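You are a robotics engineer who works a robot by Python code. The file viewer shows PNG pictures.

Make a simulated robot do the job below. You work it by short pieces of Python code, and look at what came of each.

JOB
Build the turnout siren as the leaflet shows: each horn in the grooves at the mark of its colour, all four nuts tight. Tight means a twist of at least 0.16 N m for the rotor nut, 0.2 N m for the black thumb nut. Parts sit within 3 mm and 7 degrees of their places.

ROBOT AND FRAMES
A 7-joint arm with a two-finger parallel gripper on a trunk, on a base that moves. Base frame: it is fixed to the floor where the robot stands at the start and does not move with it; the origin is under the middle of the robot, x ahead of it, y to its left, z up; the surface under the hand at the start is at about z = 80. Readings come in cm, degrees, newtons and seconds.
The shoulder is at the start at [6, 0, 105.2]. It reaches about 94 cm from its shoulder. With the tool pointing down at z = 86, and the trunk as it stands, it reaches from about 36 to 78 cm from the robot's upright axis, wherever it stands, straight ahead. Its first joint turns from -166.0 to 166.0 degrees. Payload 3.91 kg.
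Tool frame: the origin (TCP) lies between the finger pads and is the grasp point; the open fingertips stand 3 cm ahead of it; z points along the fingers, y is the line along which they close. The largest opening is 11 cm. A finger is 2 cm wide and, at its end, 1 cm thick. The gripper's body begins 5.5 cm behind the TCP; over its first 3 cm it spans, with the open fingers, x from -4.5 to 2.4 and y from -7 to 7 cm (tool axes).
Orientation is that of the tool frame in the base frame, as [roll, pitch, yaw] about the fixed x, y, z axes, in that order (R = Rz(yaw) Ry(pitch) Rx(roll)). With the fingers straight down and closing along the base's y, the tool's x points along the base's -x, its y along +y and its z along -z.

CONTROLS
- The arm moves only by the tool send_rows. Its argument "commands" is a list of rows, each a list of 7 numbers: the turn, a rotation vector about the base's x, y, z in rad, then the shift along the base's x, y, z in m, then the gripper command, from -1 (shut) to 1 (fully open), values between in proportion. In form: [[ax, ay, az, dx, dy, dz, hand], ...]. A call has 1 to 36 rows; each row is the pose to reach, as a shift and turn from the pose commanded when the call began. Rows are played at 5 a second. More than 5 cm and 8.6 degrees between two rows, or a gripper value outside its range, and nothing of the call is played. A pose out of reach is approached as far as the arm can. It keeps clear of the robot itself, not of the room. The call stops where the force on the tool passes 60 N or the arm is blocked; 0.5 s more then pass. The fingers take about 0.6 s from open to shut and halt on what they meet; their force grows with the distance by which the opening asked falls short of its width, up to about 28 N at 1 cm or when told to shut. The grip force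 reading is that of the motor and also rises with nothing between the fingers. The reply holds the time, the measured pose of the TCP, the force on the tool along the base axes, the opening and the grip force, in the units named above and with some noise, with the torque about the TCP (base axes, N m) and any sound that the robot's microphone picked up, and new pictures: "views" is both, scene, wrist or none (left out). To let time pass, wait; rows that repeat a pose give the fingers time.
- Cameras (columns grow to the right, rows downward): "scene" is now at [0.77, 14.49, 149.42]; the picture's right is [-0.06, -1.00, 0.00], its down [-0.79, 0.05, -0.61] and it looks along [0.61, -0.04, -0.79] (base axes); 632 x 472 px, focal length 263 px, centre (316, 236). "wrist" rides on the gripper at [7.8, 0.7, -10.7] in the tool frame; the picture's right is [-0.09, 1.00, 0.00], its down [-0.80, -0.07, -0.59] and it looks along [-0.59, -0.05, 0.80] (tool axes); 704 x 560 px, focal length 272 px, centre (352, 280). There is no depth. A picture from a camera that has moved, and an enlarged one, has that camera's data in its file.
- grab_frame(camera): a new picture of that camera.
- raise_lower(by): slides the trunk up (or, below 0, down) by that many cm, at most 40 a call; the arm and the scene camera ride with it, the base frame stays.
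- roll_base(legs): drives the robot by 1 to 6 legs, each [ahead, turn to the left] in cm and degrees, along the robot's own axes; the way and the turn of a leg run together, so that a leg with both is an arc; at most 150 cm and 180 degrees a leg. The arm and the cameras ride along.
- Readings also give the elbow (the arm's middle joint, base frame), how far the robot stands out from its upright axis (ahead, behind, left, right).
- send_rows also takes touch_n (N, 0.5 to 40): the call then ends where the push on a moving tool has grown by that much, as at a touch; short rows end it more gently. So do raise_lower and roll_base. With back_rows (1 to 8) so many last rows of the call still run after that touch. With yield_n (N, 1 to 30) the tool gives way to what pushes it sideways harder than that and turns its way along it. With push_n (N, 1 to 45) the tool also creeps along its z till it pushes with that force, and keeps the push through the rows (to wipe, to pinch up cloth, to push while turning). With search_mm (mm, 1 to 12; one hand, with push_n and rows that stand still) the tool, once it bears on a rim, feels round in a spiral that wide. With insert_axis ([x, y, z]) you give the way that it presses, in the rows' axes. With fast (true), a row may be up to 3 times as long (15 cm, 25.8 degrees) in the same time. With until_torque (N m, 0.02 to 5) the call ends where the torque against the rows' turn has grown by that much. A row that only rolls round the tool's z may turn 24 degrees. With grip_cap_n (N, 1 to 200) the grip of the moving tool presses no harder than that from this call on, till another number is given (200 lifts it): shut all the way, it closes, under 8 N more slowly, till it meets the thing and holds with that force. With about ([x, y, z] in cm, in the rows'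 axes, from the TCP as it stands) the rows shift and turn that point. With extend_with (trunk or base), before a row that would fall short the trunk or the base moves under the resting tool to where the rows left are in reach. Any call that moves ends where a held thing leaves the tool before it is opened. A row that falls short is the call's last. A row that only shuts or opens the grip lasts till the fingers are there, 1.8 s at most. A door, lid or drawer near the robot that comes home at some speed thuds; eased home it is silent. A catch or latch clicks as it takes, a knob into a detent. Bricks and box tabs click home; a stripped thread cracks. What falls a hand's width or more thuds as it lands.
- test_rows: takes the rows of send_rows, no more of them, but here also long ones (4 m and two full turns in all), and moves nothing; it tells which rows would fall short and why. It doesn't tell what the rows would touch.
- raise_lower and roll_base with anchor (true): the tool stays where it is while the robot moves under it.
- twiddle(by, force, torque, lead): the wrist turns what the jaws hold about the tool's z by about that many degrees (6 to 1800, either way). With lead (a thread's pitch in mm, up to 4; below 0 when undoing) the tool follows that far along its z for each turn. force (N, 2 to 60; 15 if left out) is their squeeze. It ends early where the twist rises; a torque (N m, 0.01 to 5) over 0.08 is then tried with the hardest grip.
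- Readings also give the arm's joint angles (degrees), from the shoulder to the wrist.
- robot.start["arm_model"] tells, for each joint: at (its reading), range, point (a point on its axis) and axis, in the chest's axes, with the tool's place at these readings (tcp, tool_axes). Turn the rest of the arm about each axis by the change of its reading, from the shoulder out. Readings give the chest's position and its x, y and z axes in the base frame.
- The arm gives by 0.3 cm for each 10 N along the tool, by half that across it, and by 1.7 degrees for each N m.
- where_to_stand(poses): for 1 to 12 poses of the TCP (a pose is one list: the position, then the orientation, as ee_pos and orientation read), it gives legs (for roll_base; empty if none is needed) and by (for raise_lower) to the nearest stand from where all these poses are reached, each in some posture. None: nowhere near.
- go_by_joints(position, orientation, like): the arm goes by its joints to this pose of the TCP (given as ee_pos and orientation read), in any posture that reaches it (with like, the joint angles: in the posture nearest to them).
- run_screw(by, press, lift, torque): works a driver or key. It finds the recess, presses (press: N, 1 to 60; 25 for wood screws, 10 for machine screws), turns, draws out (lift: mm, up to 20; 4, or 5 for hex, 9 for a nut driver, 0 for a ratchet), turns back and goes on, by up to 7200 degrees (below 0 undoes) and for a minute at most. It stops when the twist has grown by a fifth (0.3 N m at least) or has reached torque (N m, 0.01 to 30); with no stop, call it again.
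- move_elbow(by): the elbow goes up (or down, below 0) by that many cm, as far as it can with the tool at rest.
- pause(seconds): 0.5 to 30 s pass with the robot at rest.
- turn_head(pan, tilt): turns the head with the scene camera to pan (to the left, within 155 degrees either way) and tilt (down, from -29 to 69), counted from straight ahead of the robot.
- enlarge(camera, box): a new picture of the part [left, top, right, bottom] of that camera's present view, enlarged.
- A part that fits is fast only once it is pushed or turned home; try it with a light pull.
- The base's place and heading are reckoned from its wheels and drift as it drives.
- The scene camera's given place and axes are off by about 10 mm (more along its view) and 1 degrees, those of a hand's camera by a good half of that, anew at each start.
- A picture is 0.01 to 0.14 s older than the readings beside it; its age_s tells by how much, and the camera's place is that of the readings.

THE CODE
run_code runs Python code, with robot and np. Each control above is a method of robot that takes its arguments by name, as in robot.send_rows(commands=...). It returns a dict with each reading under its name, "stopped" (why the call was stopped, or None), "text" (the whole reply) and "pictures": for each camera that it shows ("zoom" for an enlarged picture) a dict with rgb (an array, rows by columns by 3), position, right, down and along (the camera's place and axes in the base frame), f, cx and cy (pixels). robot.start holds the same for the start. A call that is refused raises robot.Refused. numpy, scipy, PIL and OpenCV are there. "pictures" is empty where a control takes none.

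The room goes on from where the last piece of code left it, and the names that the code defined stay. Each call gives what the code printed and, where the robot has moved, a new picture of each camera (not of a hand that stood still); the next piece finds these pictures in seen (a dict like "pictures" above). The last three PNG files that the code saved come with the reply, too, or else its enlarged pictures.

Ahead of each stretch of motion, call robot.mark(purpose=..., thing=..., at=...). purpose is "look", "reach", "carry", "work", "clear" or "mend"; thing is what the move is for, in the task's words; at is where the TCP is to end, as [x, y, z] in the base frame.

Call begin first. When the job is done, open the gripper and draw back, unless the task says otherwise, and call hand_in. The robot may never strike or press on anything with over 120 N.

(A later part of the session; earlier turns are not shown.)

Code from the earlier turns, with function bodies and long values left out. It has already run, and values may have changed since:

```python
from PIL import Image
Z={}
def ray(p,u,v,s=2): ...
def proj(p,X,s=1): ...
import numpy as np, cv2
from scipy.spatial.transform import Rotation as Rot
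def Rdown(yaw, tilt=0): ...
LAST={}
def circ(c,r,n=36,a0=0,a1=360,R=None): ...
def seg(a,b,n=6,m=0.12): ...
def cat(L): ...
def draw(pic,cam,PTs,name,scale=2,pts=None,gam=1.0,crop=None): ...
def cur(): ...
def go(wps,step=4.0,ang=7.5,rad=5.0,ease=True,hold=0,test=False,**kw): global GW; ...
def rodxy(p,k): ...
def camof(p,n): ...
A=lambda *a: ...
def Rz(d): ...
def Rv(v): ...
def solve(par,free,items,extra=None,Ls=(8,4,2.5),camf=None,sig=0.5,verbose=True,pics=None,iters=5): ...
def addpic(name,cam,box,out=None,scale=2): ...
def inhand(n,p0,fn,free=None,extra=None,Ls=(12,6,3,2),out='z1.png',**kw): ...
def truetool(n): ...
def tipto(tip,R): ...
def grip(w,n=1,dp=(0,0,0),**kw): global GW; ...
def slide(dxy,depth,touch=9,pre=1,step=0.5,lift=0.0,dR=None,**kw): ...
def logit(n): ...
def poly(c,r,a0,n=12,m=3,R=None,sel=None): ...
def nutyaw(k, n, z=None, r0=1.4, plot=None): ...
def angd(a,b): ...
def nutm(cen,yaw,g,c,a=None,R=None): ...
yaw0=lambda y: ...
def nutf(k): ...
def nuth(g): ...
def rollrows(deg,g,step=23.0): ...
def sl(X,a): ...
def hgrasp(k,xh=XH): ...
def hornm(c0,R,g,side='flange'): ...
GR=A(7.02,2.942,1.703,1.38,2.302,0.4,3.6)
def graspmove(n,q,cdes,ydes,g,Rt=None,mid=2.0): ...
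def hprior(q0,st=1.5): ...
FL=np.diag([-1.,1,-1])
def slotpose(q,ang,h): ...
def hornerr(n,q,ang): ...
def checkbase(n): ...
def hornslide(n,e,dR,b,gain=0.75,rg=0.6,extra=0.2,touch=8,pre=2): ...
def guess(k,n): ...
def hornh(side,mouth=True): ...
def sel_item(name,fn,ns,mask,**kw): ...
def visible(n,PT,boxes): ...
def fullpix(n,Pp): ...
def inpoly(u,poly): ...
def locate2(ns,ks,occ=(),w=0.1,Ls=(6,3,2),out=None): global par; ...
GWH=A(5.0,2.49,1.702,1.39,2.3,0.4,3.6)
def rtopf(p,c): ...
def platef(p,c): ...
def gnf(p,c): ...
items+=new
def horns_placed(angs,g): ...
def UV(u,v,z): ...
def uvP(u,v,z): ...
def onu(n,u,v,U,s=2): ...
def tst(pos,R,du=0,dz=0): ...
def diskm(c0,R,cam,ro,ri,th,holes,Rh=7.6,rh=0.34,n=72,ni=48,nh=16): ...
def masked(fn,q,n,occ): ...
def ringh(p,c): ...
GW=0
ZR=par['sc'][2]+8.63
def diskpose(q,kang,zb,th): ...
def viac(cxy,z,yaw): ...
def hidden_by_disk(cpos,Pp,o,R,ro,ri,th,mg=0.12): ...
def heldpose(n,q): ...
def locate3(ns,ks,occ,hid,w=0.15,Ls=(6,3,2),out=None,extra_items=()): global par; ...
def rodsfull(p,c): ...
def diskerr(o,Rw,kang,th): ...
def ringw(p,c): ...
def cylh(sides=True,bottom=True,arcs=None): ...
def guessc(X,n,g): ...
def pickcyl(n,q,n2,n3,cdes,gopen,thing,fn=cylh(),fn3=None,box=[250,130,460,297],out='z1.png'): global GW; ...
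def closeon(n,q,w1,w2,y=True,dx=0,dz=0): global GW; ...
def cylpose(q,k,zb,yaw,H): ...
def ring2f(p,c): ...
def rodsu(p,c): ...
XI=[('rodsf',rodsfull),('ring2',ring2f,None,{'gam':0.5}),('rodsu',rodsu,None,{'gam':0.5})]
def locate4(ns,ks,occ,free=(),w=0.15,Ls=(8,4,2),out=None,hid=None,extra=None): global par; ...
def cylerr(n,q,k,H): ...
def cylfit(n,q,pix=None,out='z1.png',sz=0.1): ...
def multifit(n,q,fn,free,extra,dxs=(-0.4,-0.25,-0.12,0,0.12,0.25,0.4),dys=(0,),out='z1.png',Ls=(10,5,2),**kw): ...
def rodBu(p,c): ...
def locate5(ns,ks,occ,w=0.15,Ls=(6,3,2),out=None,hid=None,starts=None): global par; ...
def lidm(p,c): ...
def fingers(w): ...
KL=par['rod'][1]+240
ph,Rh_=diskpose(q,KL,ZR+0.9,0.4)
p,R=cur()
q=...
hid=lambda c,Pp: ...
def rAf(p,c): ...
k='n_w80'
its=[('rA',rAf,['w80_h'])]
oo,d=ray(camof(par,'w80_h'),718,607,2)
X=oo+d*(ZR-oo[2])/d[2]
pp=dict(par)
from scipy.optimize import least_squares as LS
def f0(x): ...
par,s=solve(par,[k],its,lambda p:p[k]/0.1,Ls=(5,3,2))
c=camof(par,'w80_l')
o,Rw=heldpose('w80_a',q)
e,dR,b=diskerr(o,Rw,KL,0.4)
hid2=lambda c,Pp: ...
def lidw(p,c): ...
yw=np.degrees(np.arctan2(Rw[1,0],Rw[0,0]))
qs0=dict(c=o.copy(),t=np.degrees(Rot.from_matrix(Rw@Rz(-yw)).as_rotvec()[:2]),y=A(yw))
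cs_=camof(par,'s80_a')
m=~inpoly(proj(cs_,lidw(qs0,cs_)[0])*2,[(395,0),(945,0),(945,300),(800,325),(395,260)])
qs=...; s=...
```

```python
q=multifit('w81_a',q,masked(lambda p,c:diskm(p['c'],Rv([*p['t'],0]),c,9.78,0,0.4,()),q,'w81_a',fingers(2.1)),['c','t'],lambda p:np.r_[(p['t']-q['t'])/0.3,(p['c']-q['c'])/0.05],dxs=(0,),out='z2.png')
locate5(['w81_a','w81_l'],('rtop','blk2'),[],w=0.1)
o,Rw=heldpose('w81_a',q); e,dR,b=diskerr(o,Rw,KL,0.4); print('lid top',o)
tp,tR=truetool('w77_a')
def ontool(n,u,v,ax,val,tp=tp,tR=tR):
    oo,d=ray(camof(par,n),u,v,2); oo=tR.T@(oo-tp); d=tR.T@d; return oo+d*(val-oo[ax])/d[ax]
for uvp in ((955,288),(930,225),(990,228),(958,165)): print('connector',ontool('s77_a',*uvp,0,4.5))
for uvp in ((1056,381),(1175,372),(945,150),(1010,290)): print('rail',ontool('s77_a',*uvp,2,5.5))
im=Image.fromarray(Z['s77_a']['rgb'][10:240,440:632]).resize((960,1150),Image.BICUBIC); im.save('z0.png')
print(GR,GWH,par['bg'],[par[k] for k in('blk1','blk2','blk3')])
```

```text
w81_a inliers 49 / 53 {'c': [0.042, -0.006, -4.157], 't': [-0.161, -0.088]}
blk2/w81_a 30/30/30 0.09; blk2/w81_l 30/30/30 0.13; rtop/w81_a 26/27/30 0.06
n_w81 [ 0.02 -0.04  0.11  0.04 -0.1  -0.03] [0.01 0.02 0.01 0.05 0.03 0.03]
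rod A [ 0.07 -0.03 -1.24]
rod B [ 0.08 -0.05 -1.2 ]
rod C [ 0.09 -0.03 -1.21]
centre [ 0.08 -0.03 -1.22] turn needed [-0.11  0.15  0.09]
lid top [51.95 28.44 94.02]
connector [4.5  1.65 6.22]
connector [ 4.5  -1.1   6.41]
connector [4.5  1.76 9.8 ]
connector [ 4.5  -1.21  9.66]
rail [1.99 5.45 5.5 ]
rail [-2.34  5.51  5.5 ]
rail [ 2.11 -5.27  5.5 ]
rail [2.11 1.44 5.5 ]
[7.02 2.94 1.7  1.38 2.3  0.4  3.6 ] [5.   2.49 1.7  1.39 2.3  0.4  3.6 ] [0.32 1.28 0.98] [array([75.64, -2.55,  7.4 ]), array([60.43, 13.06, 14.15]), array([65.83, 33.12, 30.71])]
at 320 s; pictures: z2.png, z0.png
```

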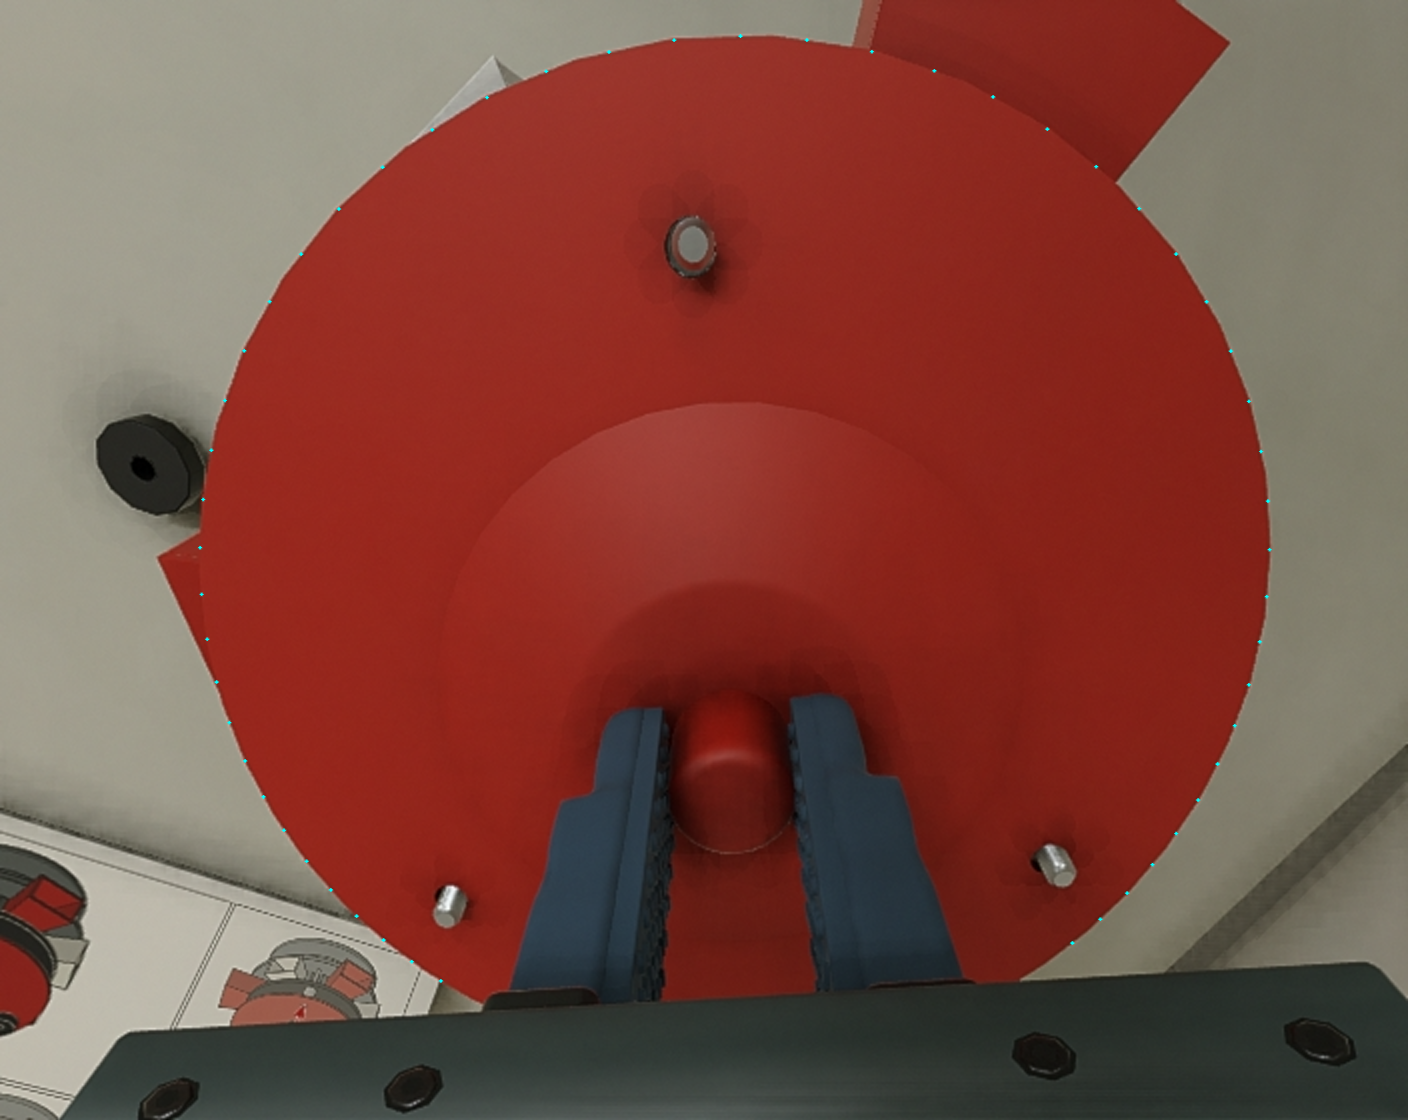

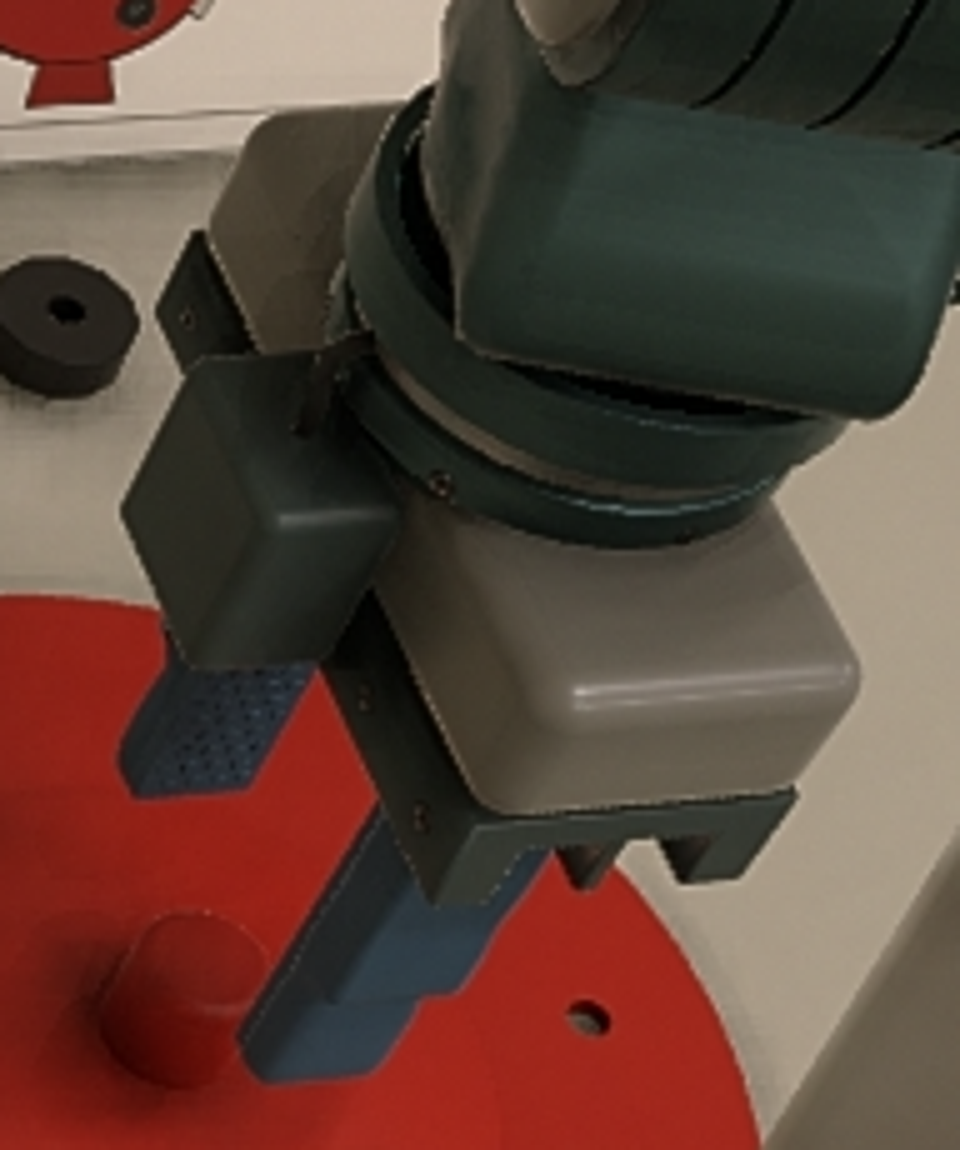

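```python
def siren_pts():
    L=[]
    for a in range(0,360,60):
        g=GWH if a%120==0 else GR; Rs=Rz(par['syaw'][0]+a)
        for z in np.linspace(86.21,89.81,9):
            for P0,P1 in (((5.6+g[0],-g[1]),(5.6+g[0],g[1])),((7,1.7),(5.6+g[0],g[1])),((7,-1.7),(5.6+g[0],-g[1]))):
                for t in np.linspace(0,1,25): L.append(A(*par['sc'][:2],0)+Rs@A(P0[0]+t*(P1[0]-P0[0]),P0[1]+t*(P1[1]-P0[1]),z))
    for r,zs in ((9.8,(93.6,94.0)),(9.0,(89.8,90.6)),(10.0,np.linspace(80,86.2,8))):
        for z in zs:
            for a in np.radians(np.arange(0,360,1.5)): L.append(A(*(par['sc'][:2]+r*A(np.cos(a),np.sin(a))),z))
    for h in np.linspace(0,27,40):
        for v in np.linspace(-26,15,80): L.append(UV(77.8+h*np.tan(np.radians(24)),v,80+h))
    return np.array(L)
SP=siren_pts()
def boxes(w): return {'rail':((-2.4,-5.6,5.5),(2.4,5.6,11)),'conn':((2.4,-1.7,6.2),(4.5,1.7,9.9)),'cam':((-9.9,-1.0,8.6),(-3,2.4,13)),'flange':((-3.6,-3.6,11),(3.6,3.6,15)),'tips':((-1.05,-w/2-1.0,-3),(1.05,w/2+1.0,-1)),'fing':((-1.1,-w/2-1.8,-1),(1.1,w/2+1.8,5.5))}
def clear(xy,yaw,tilt=0,tipz=80.45,w=3.8,up=(0,)):
    R=Rdown(yaw,tilt); Rf=R@FL; best=(9,'',0)
    for dz in up:
        X=(SP-tipto(A(*xy,tipz+dz),R))@Rf
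        for k,(lo,hi) in boxes(w).items():
            dd=np.linalg.norm(np.maximum(0,np.maximum(np.array(lo)-X,X-np.array(hi))),axis=1).min()
            if dd<best[0]: best=(round(float(dd),2),k,dz)
    return best
for k in ('blk2','blk3','blk1'):
    for yaw in par[k][2]+30*np.arange(0,7):
        print(k,round(yaw,1),[clear(par[k][:2],yaw,t,up=(0,1,2,3,4,5,7,9,12)) for t in (0,4,8)])
```

```text
blk2 14.1 [(0.0, 'rail', 0), (0.0, 'rail', 0), (0.0, 'rail', 0)]
blk2 44.1 [(0.0, 'rail', 0), (0.0, 'rail', 0), (0.0, 'rail', 0)]
blk2 74.1 [(0.62, 'rail', 0), (1.12, 'conn', 0), (1.54, 'conn', 0)]
blk2 104.1 [(0.0, 'conn', 0), (0.58, 'conn', 0), (1.29, 'conn', 0)]
blk2 134.1 [(0.08, 'conn', 0), (0.73, 'conn', 0), (1.44, 'conn', 0)]
blk2 164.1 [(0.0, 'rail', 0), (0.08, 'rail', 0), (0.58, 'rail', 0)]
blk2 194.1 [(0.0, 'rail', 0), (0.0, 'rail', 0), (0.0, 'rail', 0)]
blk3 30.7 [(0.0, 'cam', 0), (0.0, 'cam', 0), (0.0, 'rail', 0)]
blk3 60.7 [(0.0, 'rail', 0), (0.0, 'rail', 0), (0.0, 'rail', 0)]
blk3 90.7 [(0.0, 'rail', 0), (0.0, 'rail', 0), (0.0, 'rail', 0)]
blk3 120.7 [(0.0, 'rail', 0), (0.0, 'rail', 0), (0.0, 'rail', 0)]
blk3 150.7 [(0.0, 'rail', 0), (0.0, 'rail', 0), (0.0, 'rail', 0)]
blk3 180.7 [(0.0, 'conn', 0), (0.12, 'conn', 0), (0.68, 'conn', 0)]
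blk3 210.7 [(0.0, 'conn', 0), (0.12, 'conn', 0), (0.55, 'conn', 0)]
blk1 7.4 [(2.62, 'tips', 0), (2.63, 'tips', 0), (2.65, 'tips', 0)]
blk1 37.4 [(1.55, 'tips', 0), (1.58, 'tips', 0), (1.61, 'tips', 0)]
blk1 67.4 [(0.89, 'tips', 0), (0.93, 'tips', 0), (0.97, 'tips', 0)]
blk1 97.4 [(0.93, 'tips', 0), (0.96, 'tips', 0), (0.95, 'tips', 0)]
blk1 127.4 [(0.84, 'tips', 0), (0.8, 'tips', 0), (0.77, 'tips', 0)]
blk1 157.4 [(0.33, 'cam', 0), (0.0, 'cam', 0), (0.0, 'cam', 0)]
blk1 187.4 [(0.0, 'cam', 0), (0.0, 'cam', 0), (0.0, 'cam', 0)]
at 320 s; pictures: none, as the robot has not moved
```

```python
p,R=cur()
robot.mark(purpose='clear',thing='red lid',at=[float(p[0]),float(p[1]),float(p[2]+3.5)])
grip(3.9)
Rn=Rdown(par['blk2'][2]+60); fin=A(*par['blk2'][:2],83.45)
robot.mark(purpose='reach',thing='black thumb nut',at=[float(x) for x in fin])
go([(p+A(0,0,4.2),R,3.9,1.2),(A(59.6,14.2,101.0),Rn,3.9,4.0),(fin+A(0,0,7),Rn,3.9,2.0),(fin+A(0,0,2.7),Rn,3.9)],step=3.6)
addpic('w82_h','wrist',[280,160,440,287]); addpic('w82_m','wrist',[0,0,704,340]); addpic('s82_a','scene',[280,190,440,310],out='z2.png')
print(par['nz'])
def guessn(k,n):
    tp,tR=truetool(n); M=tR.T@Rz(par[k][2]); y=np.degrees(np.arctan2(M[1,0],M[0,0])); t=np.degrees(Rot.from_matrix(M@Rz(-y)).as_rotvec()[:2])
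    return dict(c=tR.T@(A(*par[k][:2],81.41)-tp),t=t,y=A((y+15)%30-15))
q0=guessn('blk2','w82_h'); print(q0)
NH=nuth(par['bg'])
q=multifit('w82_h',q0,NH,['c','y'],lambda p:A((p['c'][2]-q0['c'][2])/0.1),dxs=(-0.15,0,0.15),dys=(-0.15,0,0.15),gam=0.6)
```

```text
t 321.1 stopped: None pos [51.8, 28.26, 98.24] ori [-180.0, 0.0, -139.9] F [0.8, -0.6, 0.2] T [0.03, -0.02, 0.01] open 3.92 ff 0.1
   > mean force: [0.09, 0.09, -1.11]
   > joints allow a turn about the tool's z of: [250.0, -210.0]
t 323.9 stopped: None pos [60.16, 12.97, 86.04] ori [180.0, -0.3, -105.8] F [0.4, -0.8, -0.4] T [0.02, 0.0, 0.03] open 3.92 ff 0.2
   > joints allow a turn about the tool's z of: [300.0, -150.0]
   at [60.14 13.04 86.13] err [-0.29 -0.02 -0.02] rot err [-0.16  0.12  0.15] j [20.5, 37.8, 10.8, 118.8, -16.5, 24.9, -60.8] rows 12
[81.41]
{'c': array([ 0.12, -0.28, -4.72]), 't': array([-0.07, -0.19]), 'y': array([-0.15])}
w82_h inliers 24 / 30 {'c': [0.027, -0.245, -4.504], 'y': [0.098]}
at 324 s; pictures: scene, wrist, z2.png, z1.png
```

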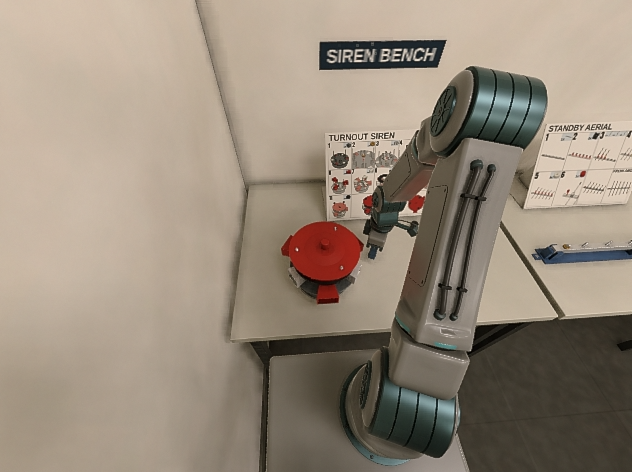

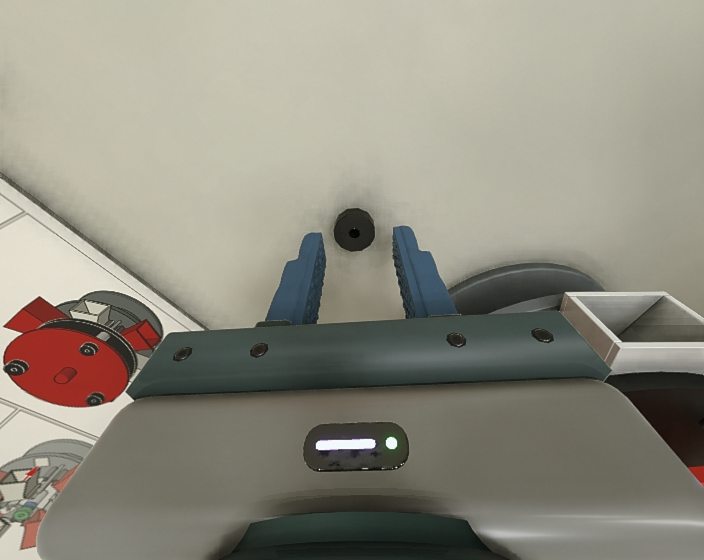

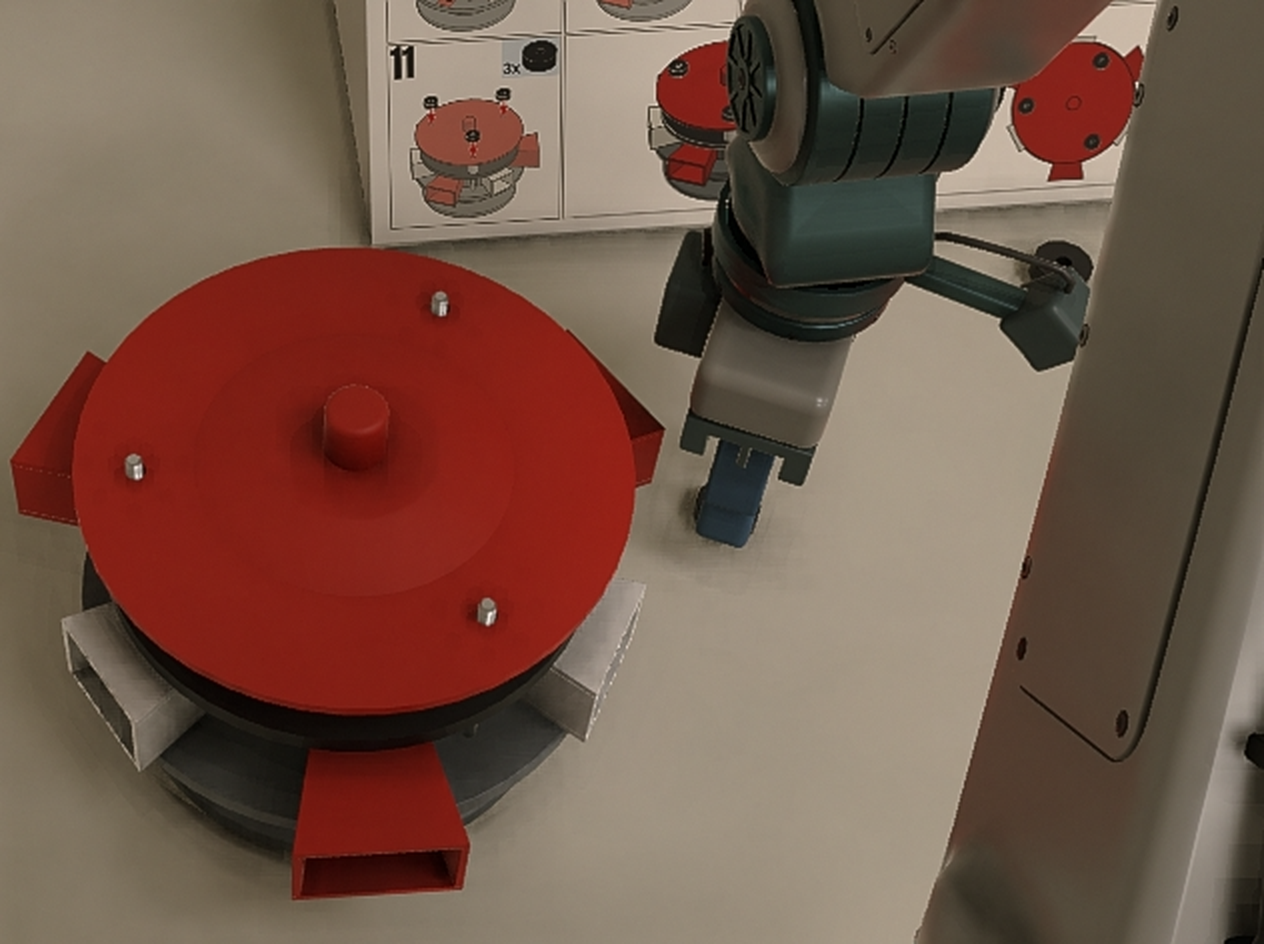

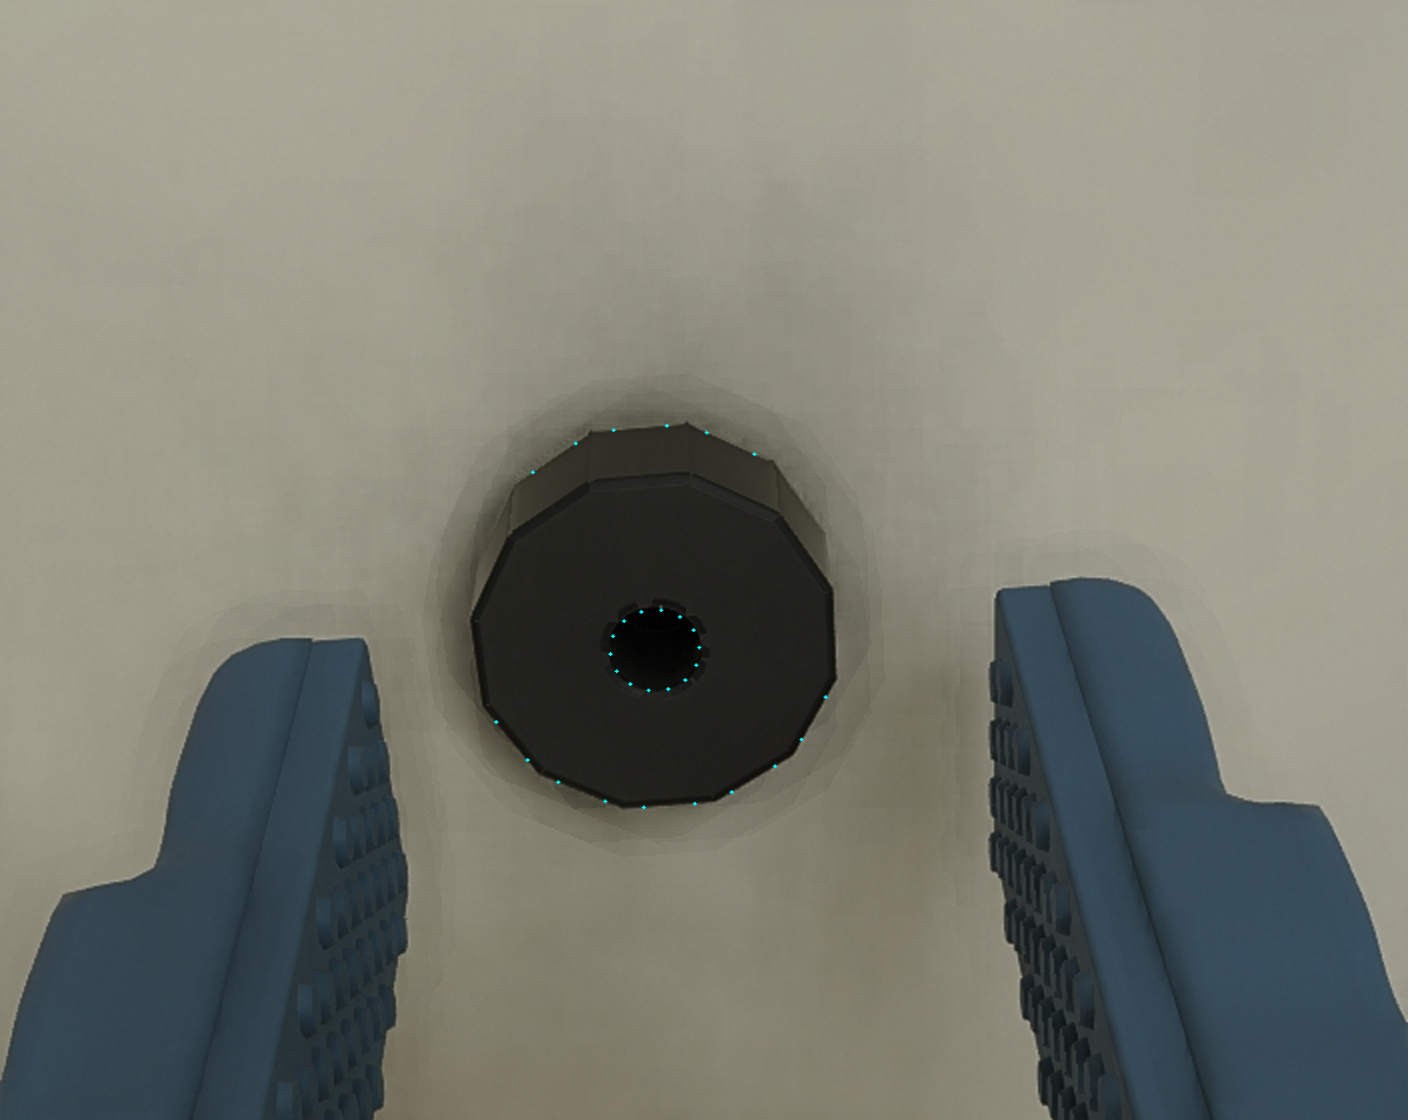

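```python
addpic('w82_r','wrist',[430,230,704,448])
def wm(a):
    def f(p,c):
        Rs=Rz(p['syaw'][0]+a); L,m,th,tl,fl,ft,H=GWH
        Pp,Tt=cat([seg((L,-m,-H),(L,m,-H),10,0.06),seg((L,-m,0),(L,m,0),10,0.06),seg((L,m,0),(L,m,-H),8),seg((L,-m,0),(L,-m,-H),8)])
        return (Pp+A(5.6,0,3.6))@Rs.T+p['sc'],Tt@Rs.T
    return f
XI.append(('wm240',wm(240)))
def nutm2(cen,yaw,g,c,R=None):
    R=np.eye(3) if R is None else R; o=R.T@(c['position']-cen); L=[circ((0,0,0),g[0],14)]
    for k in range(12):
        a=np.radians(yaw+30*k); n=A(np.cos(a),np.sin(a),0); t=A(-n[1],n[0],0); f=(o-g[1]*n)@n
        if abs(f)<0.8: z=-g[2]/2
        else: z=-g[2] if f>0 else -g[3]
        L.append(seg(tuple(g[1]*n-0.27*t+A(0,0,z)),tuple(g[1]*n+0.27*t+A(0,0,z)),3,0.1))
    Pp,Tt=cat(L); return Pp@R.T+cen,Tt@R.T
locate5(['w82_r','w82_h','w82_m'],('wm240','blk2'),[],w=0.08,out='z0.png')
print(truetool('w82_h')[0],guessn('blk2','w82_h'))
q0=guessn('blk2','w82_h'); q0['g']=A(0.33,1.28,0.98,0.03)
NH2=lambda p,c:nutm2(p['c'],p['y'][0],p['g'],c,Rv([*p['t'],0]))
q=inhand('w82_h',q0,NH2,['c','y','g'],lambda p:A((p['c'][2]-q0['c'][2])/0.001,(p['g'][3]-0.03)/0.001),Ls=(8,4,2),gam=0.6)
```

```text
blk2/w82_h 20/29/30 0.61; blk2/w82_m 30/30/30 0.14; wm240/w82_r 29/29/29 0.15; wm240/w82_m 28/28/28 0.12
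n_w82 [ 0.01 -0.06  0.1  -0.09 -0.05 -0.07] [0.02 0.02 0.01 0.06 0.05 0.03]
[60.15 13.06 86.03] {'c': array([ 0.08, -0.26, -4.62]), 't': array([ 0.02, -0.11]), 'y': array([-0.18])}
h/w82_h 48/49/50 0.14
c [0.082, -0.249, -4.621] +- [0. 0. 0.]
t [0.016, -0.111] +- None
y [0.162] +- [0.47]
g [0.334, 1.311, 0.928, 0.03] +- [0.   0.   0.01 0.  ]
at 324 s; pictures: z0.png, z1.png
```

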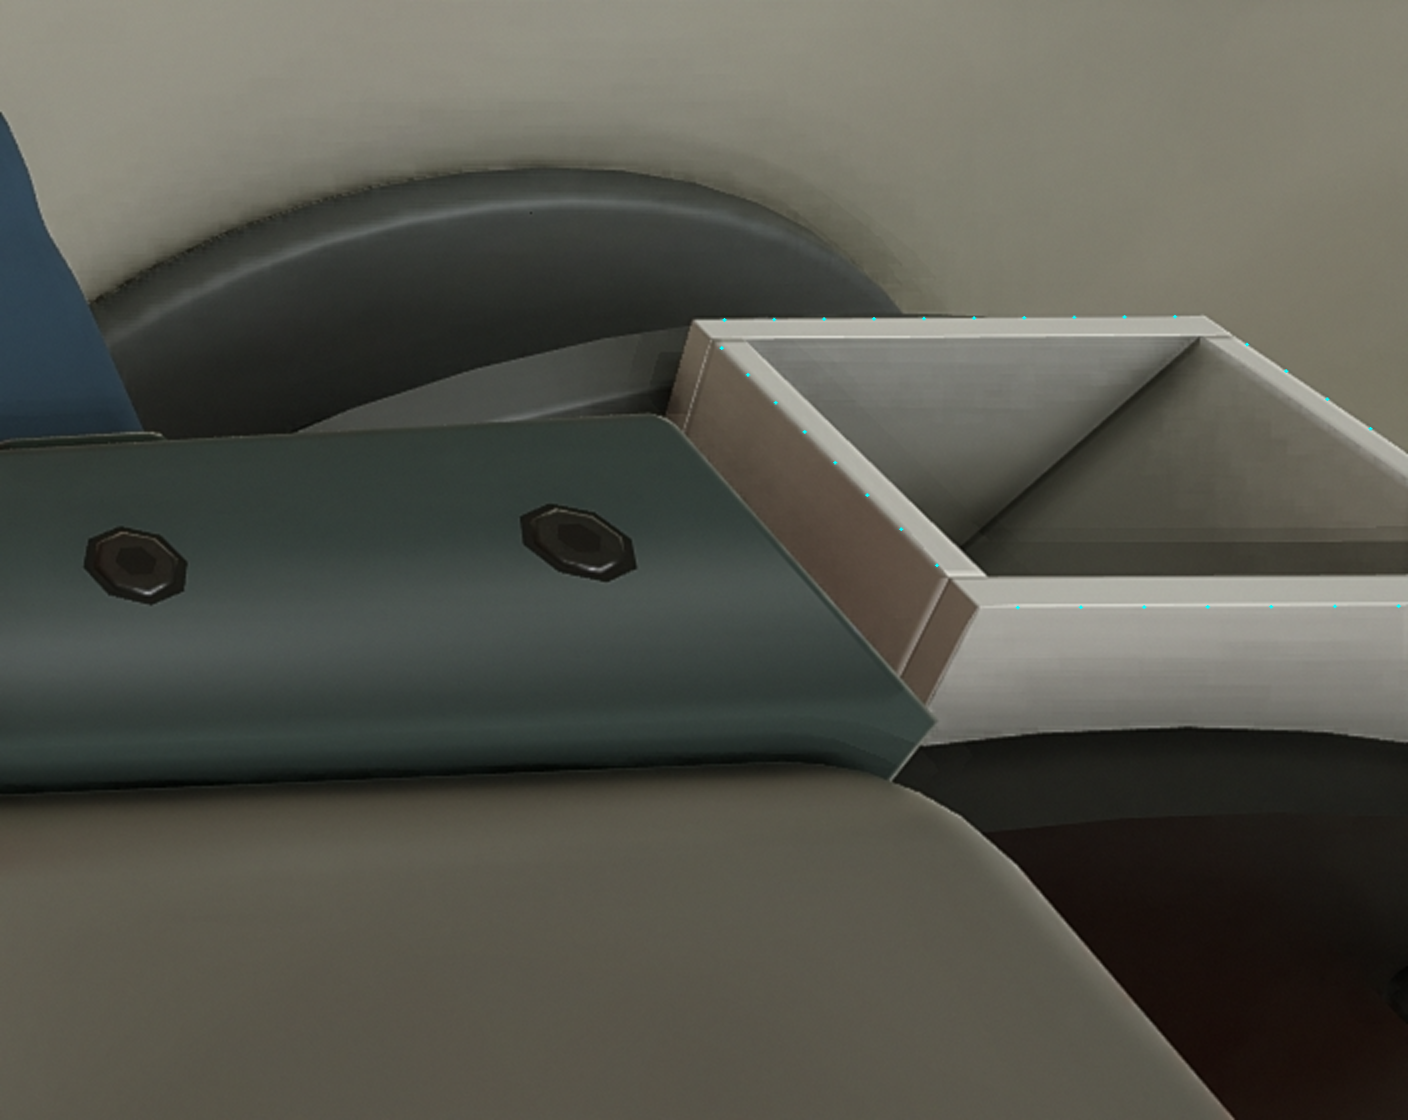

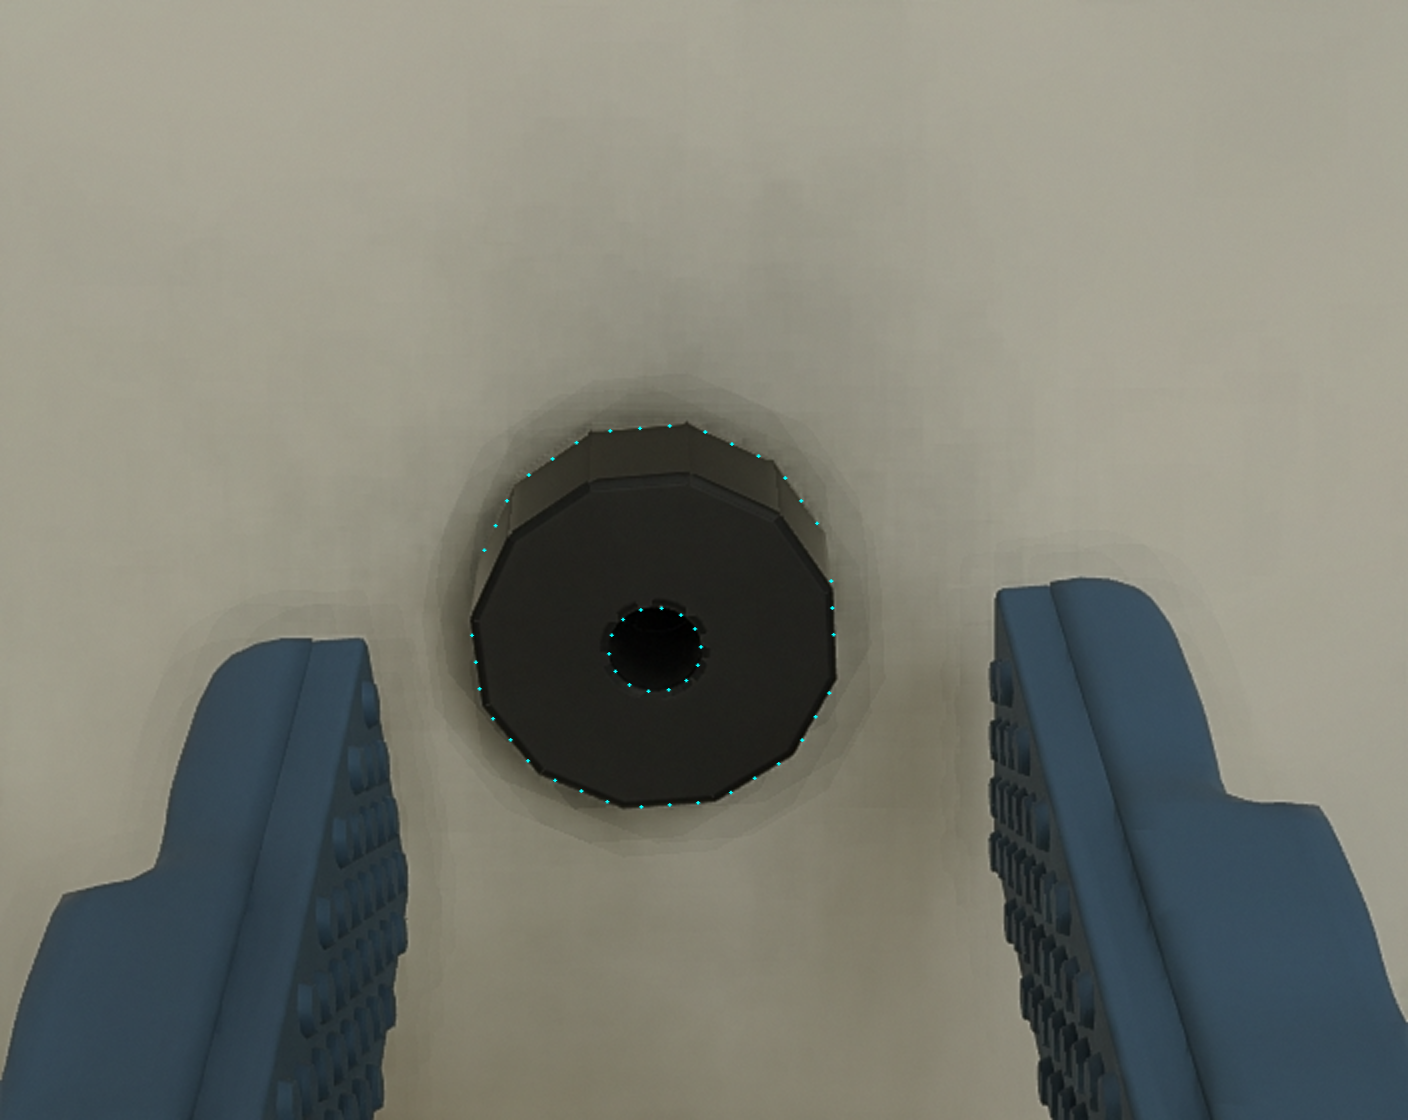

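```python
GN=q['g'].copy()
def nutdown(n,q,n2,cdes=(0,0,-2.03),gain=0.8,**kw):
    tp,tR=truetool(n); p,R=cur(); cdes=np.array(cdes,float); d=tR@(q['c']-cdes); d[:2]*=gain
    robot.mark(purpose='reach',thing='black thumb nut',at=[float(x) for x in p+d])
    go([(p+[d[0],d[1],d[2]+1.4],R,GW),(p+d,R,3.6)],step=1.6,rad=0.7,**kw)
    addpic(n2,'wrist',[280,180,440,307]); q0=dict(q); q0['c']=cdes.copy()
    return multifit(n2,q0,NH2,['c','y'],lambda p:A((p['c'][2]-cdes[2])/0.3),dxs=(-0.2,0,0.2),dys=(-0.2,0,0.2),gam=0.6,out='z0.png')
q=nutdown('w82_h',q,'w83_h',touch_n=6)
addpic('s83_a','scene',[320,190,440,290],out='z2.png')
```

```text
t 325.4 stopped: None pos [60.61, 12.97, 83.41] ori [179.9, -0.3, -105.8] F [0.1, -0.4, -0.3] T [-0.02, -0.01, 0.04] open 3.58 ff 0.1
   > joints allow a turn about the tool's z of: [310.0, -150.0]
   at [60.59 13.13 83.37] err [ 0.24  0.08 -0.17] rot err [-0.05  0.14 -0.12] j [19.3, 41.7, 9.4, 117.5, -17.5, 22.3, -59.9] rows 4
w83_h inliers 49 / 50 {'c': [-0.085, 0.12, -1.981], 'y': [0.005]}
at 325 s; pictures: scene, wrist, z0.png, z2.png
```

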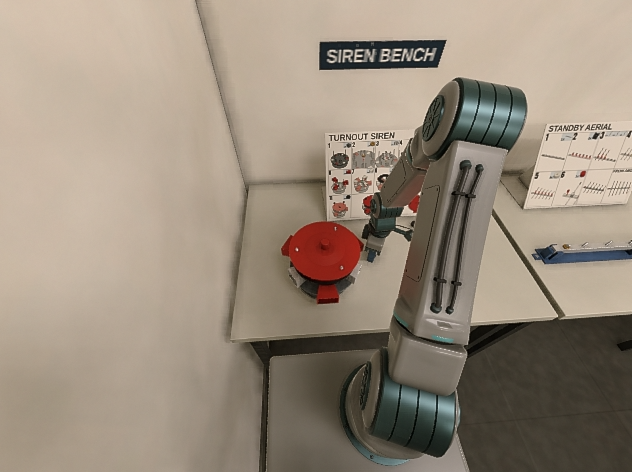

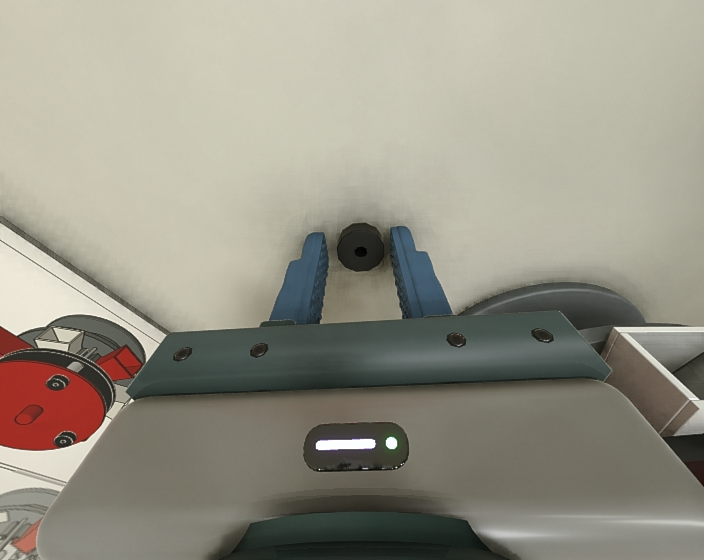

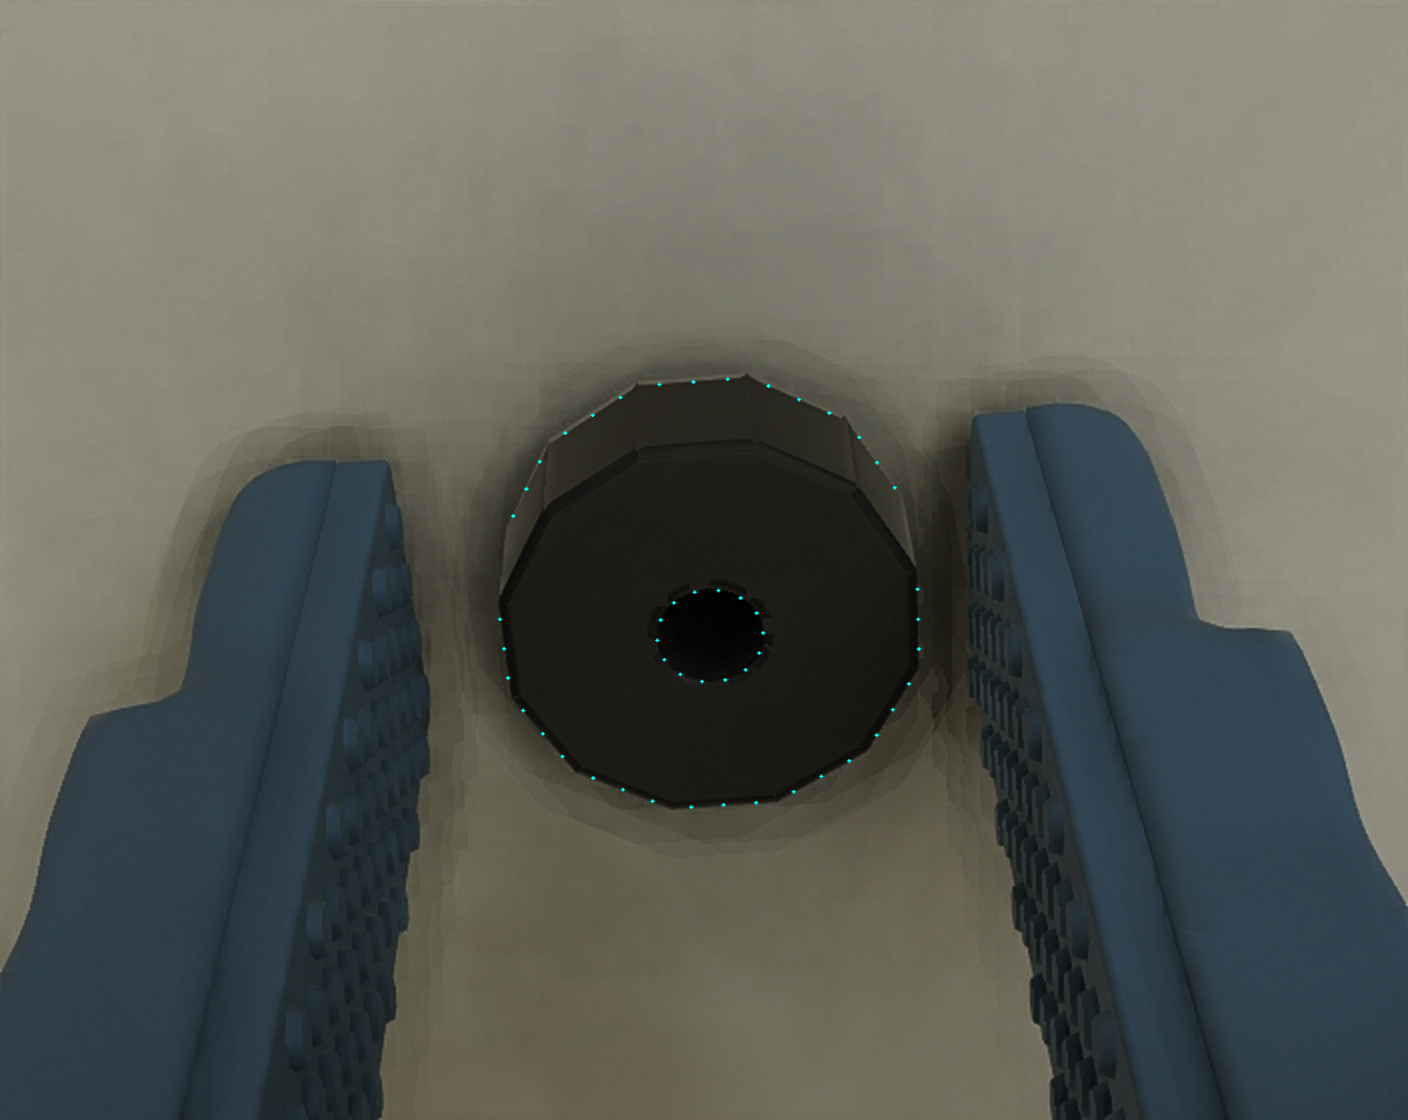

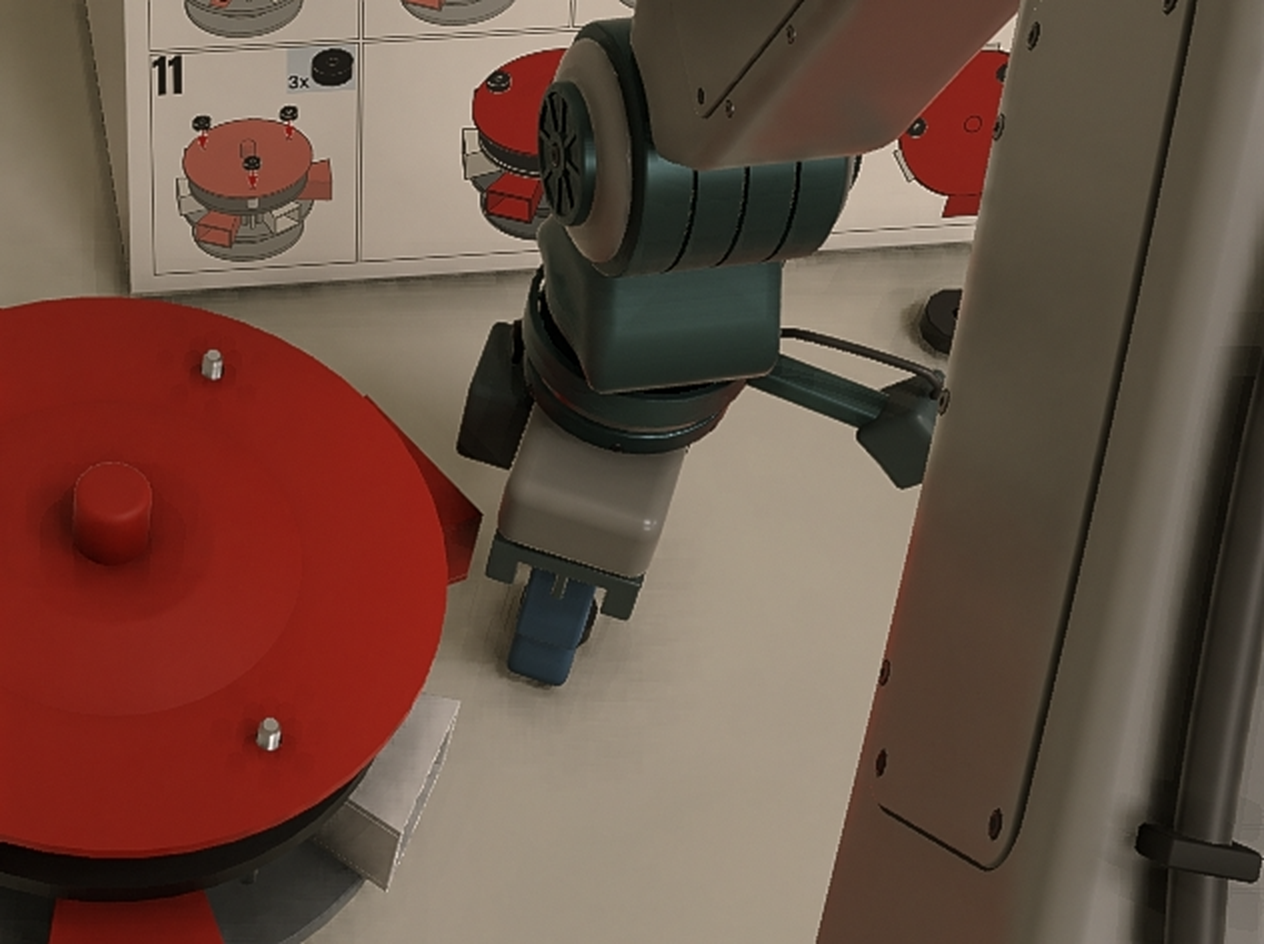

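```python
closeon('w83_h',q,3.2,2.9,dx=0.75*q['c'][0])
def nutm3(p,c):
    Pp,Tt=nutm2(A(0,0,0),p['y'][0],p['g'],dict(position=A(-7.8,0.7,12.7))); m=np.abs(Pp[:,1])<1.05; R=Rv([*p['t'],0]); return Pp[m]@R.T+p['c'],Tt[m]@R.T
def nutfit(n,q,dxs=(-0.2,0,0.2),out='z0.png',st=0.7,sz=0.04):
    q0=dict(q)
    return multifit(n,q0,nutm3,['c','t','y'],lambda p:np.r_[(p['t']-q0['t'])/st,(p['c'][2]-q0['c'][2])/sz],dxs=dxs,gam=0.6,out=out)
addpic('w84_h','wrist',[280,180,440,307]); q['c']=A(0,0,q['c'][2])
q=nutfit('w84_h',q)
assert q['fit'][0]>0.75 and 2.3<LAST['opening']<2.7
p,R=cur(); q1=dict(q); q1['t']=A(0,0); ph,Rh_=cylpose(q1,2,ZR+0.8,160,1.41)
robot.mark(purpose='carry',thing='black thumb nut',at=[float(x) for x in cylpose(q1,2,ZR-0.27,160,1.41)[0]])
go([(p+A(0,-0.2,8),R,0,3),(p+A(-1,0,17),Rdown(100),0,5),(ph+A(0,0,2.0),Rh_,0,1.8),(ph,Rh_,0)],step=3.6,ang=7.8)
addpic('w85_h','wrist',[280,180,440,307],out='z1.png'); addpic('w85_g','wrist',[60,0,660,340],out='z2.png')
```

```text
t 326.2 stopped: None pos [60.39, 13.01, 83.41] ori [179.9, -0.3, -105.8] F [-0.3, -0.2, 0.0] T [0.01, 0.0, 0.0] open 2.5 ff 28.0
   > mean force: [0.07, -0.09, -0.27]
   > joints allow a turn about the tool's z of: [310.0, -150.0]
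w84_h inliers 36 / 36 {'c': [-0.06, -0.005, -1.955], 't': [-0.086, -0.703], 'y': [-0.357]}
t 330.0 stopped: None pos [45.9, 23.52, 98.94] ori [-179.5, -0.2, -20.0] F [0.8, 0.0, 0.4] T [0.0, 0.02, -0.02] open 2.5 ff 28.4
   > joints allow a turn about the tool's z of: [310.0, -100.0]
   at [45.73 23.51 99.05] err [-0.29 -0.06  0.04] rot err [ 0.41 -0.22  0.04] j [33.9, 8.7, 43.6, 139.5, -10.0, 34.1, -132.1] rows 16
at 330 s; pictures: scene, wrist, z0.png, z1.png, z2.png
```

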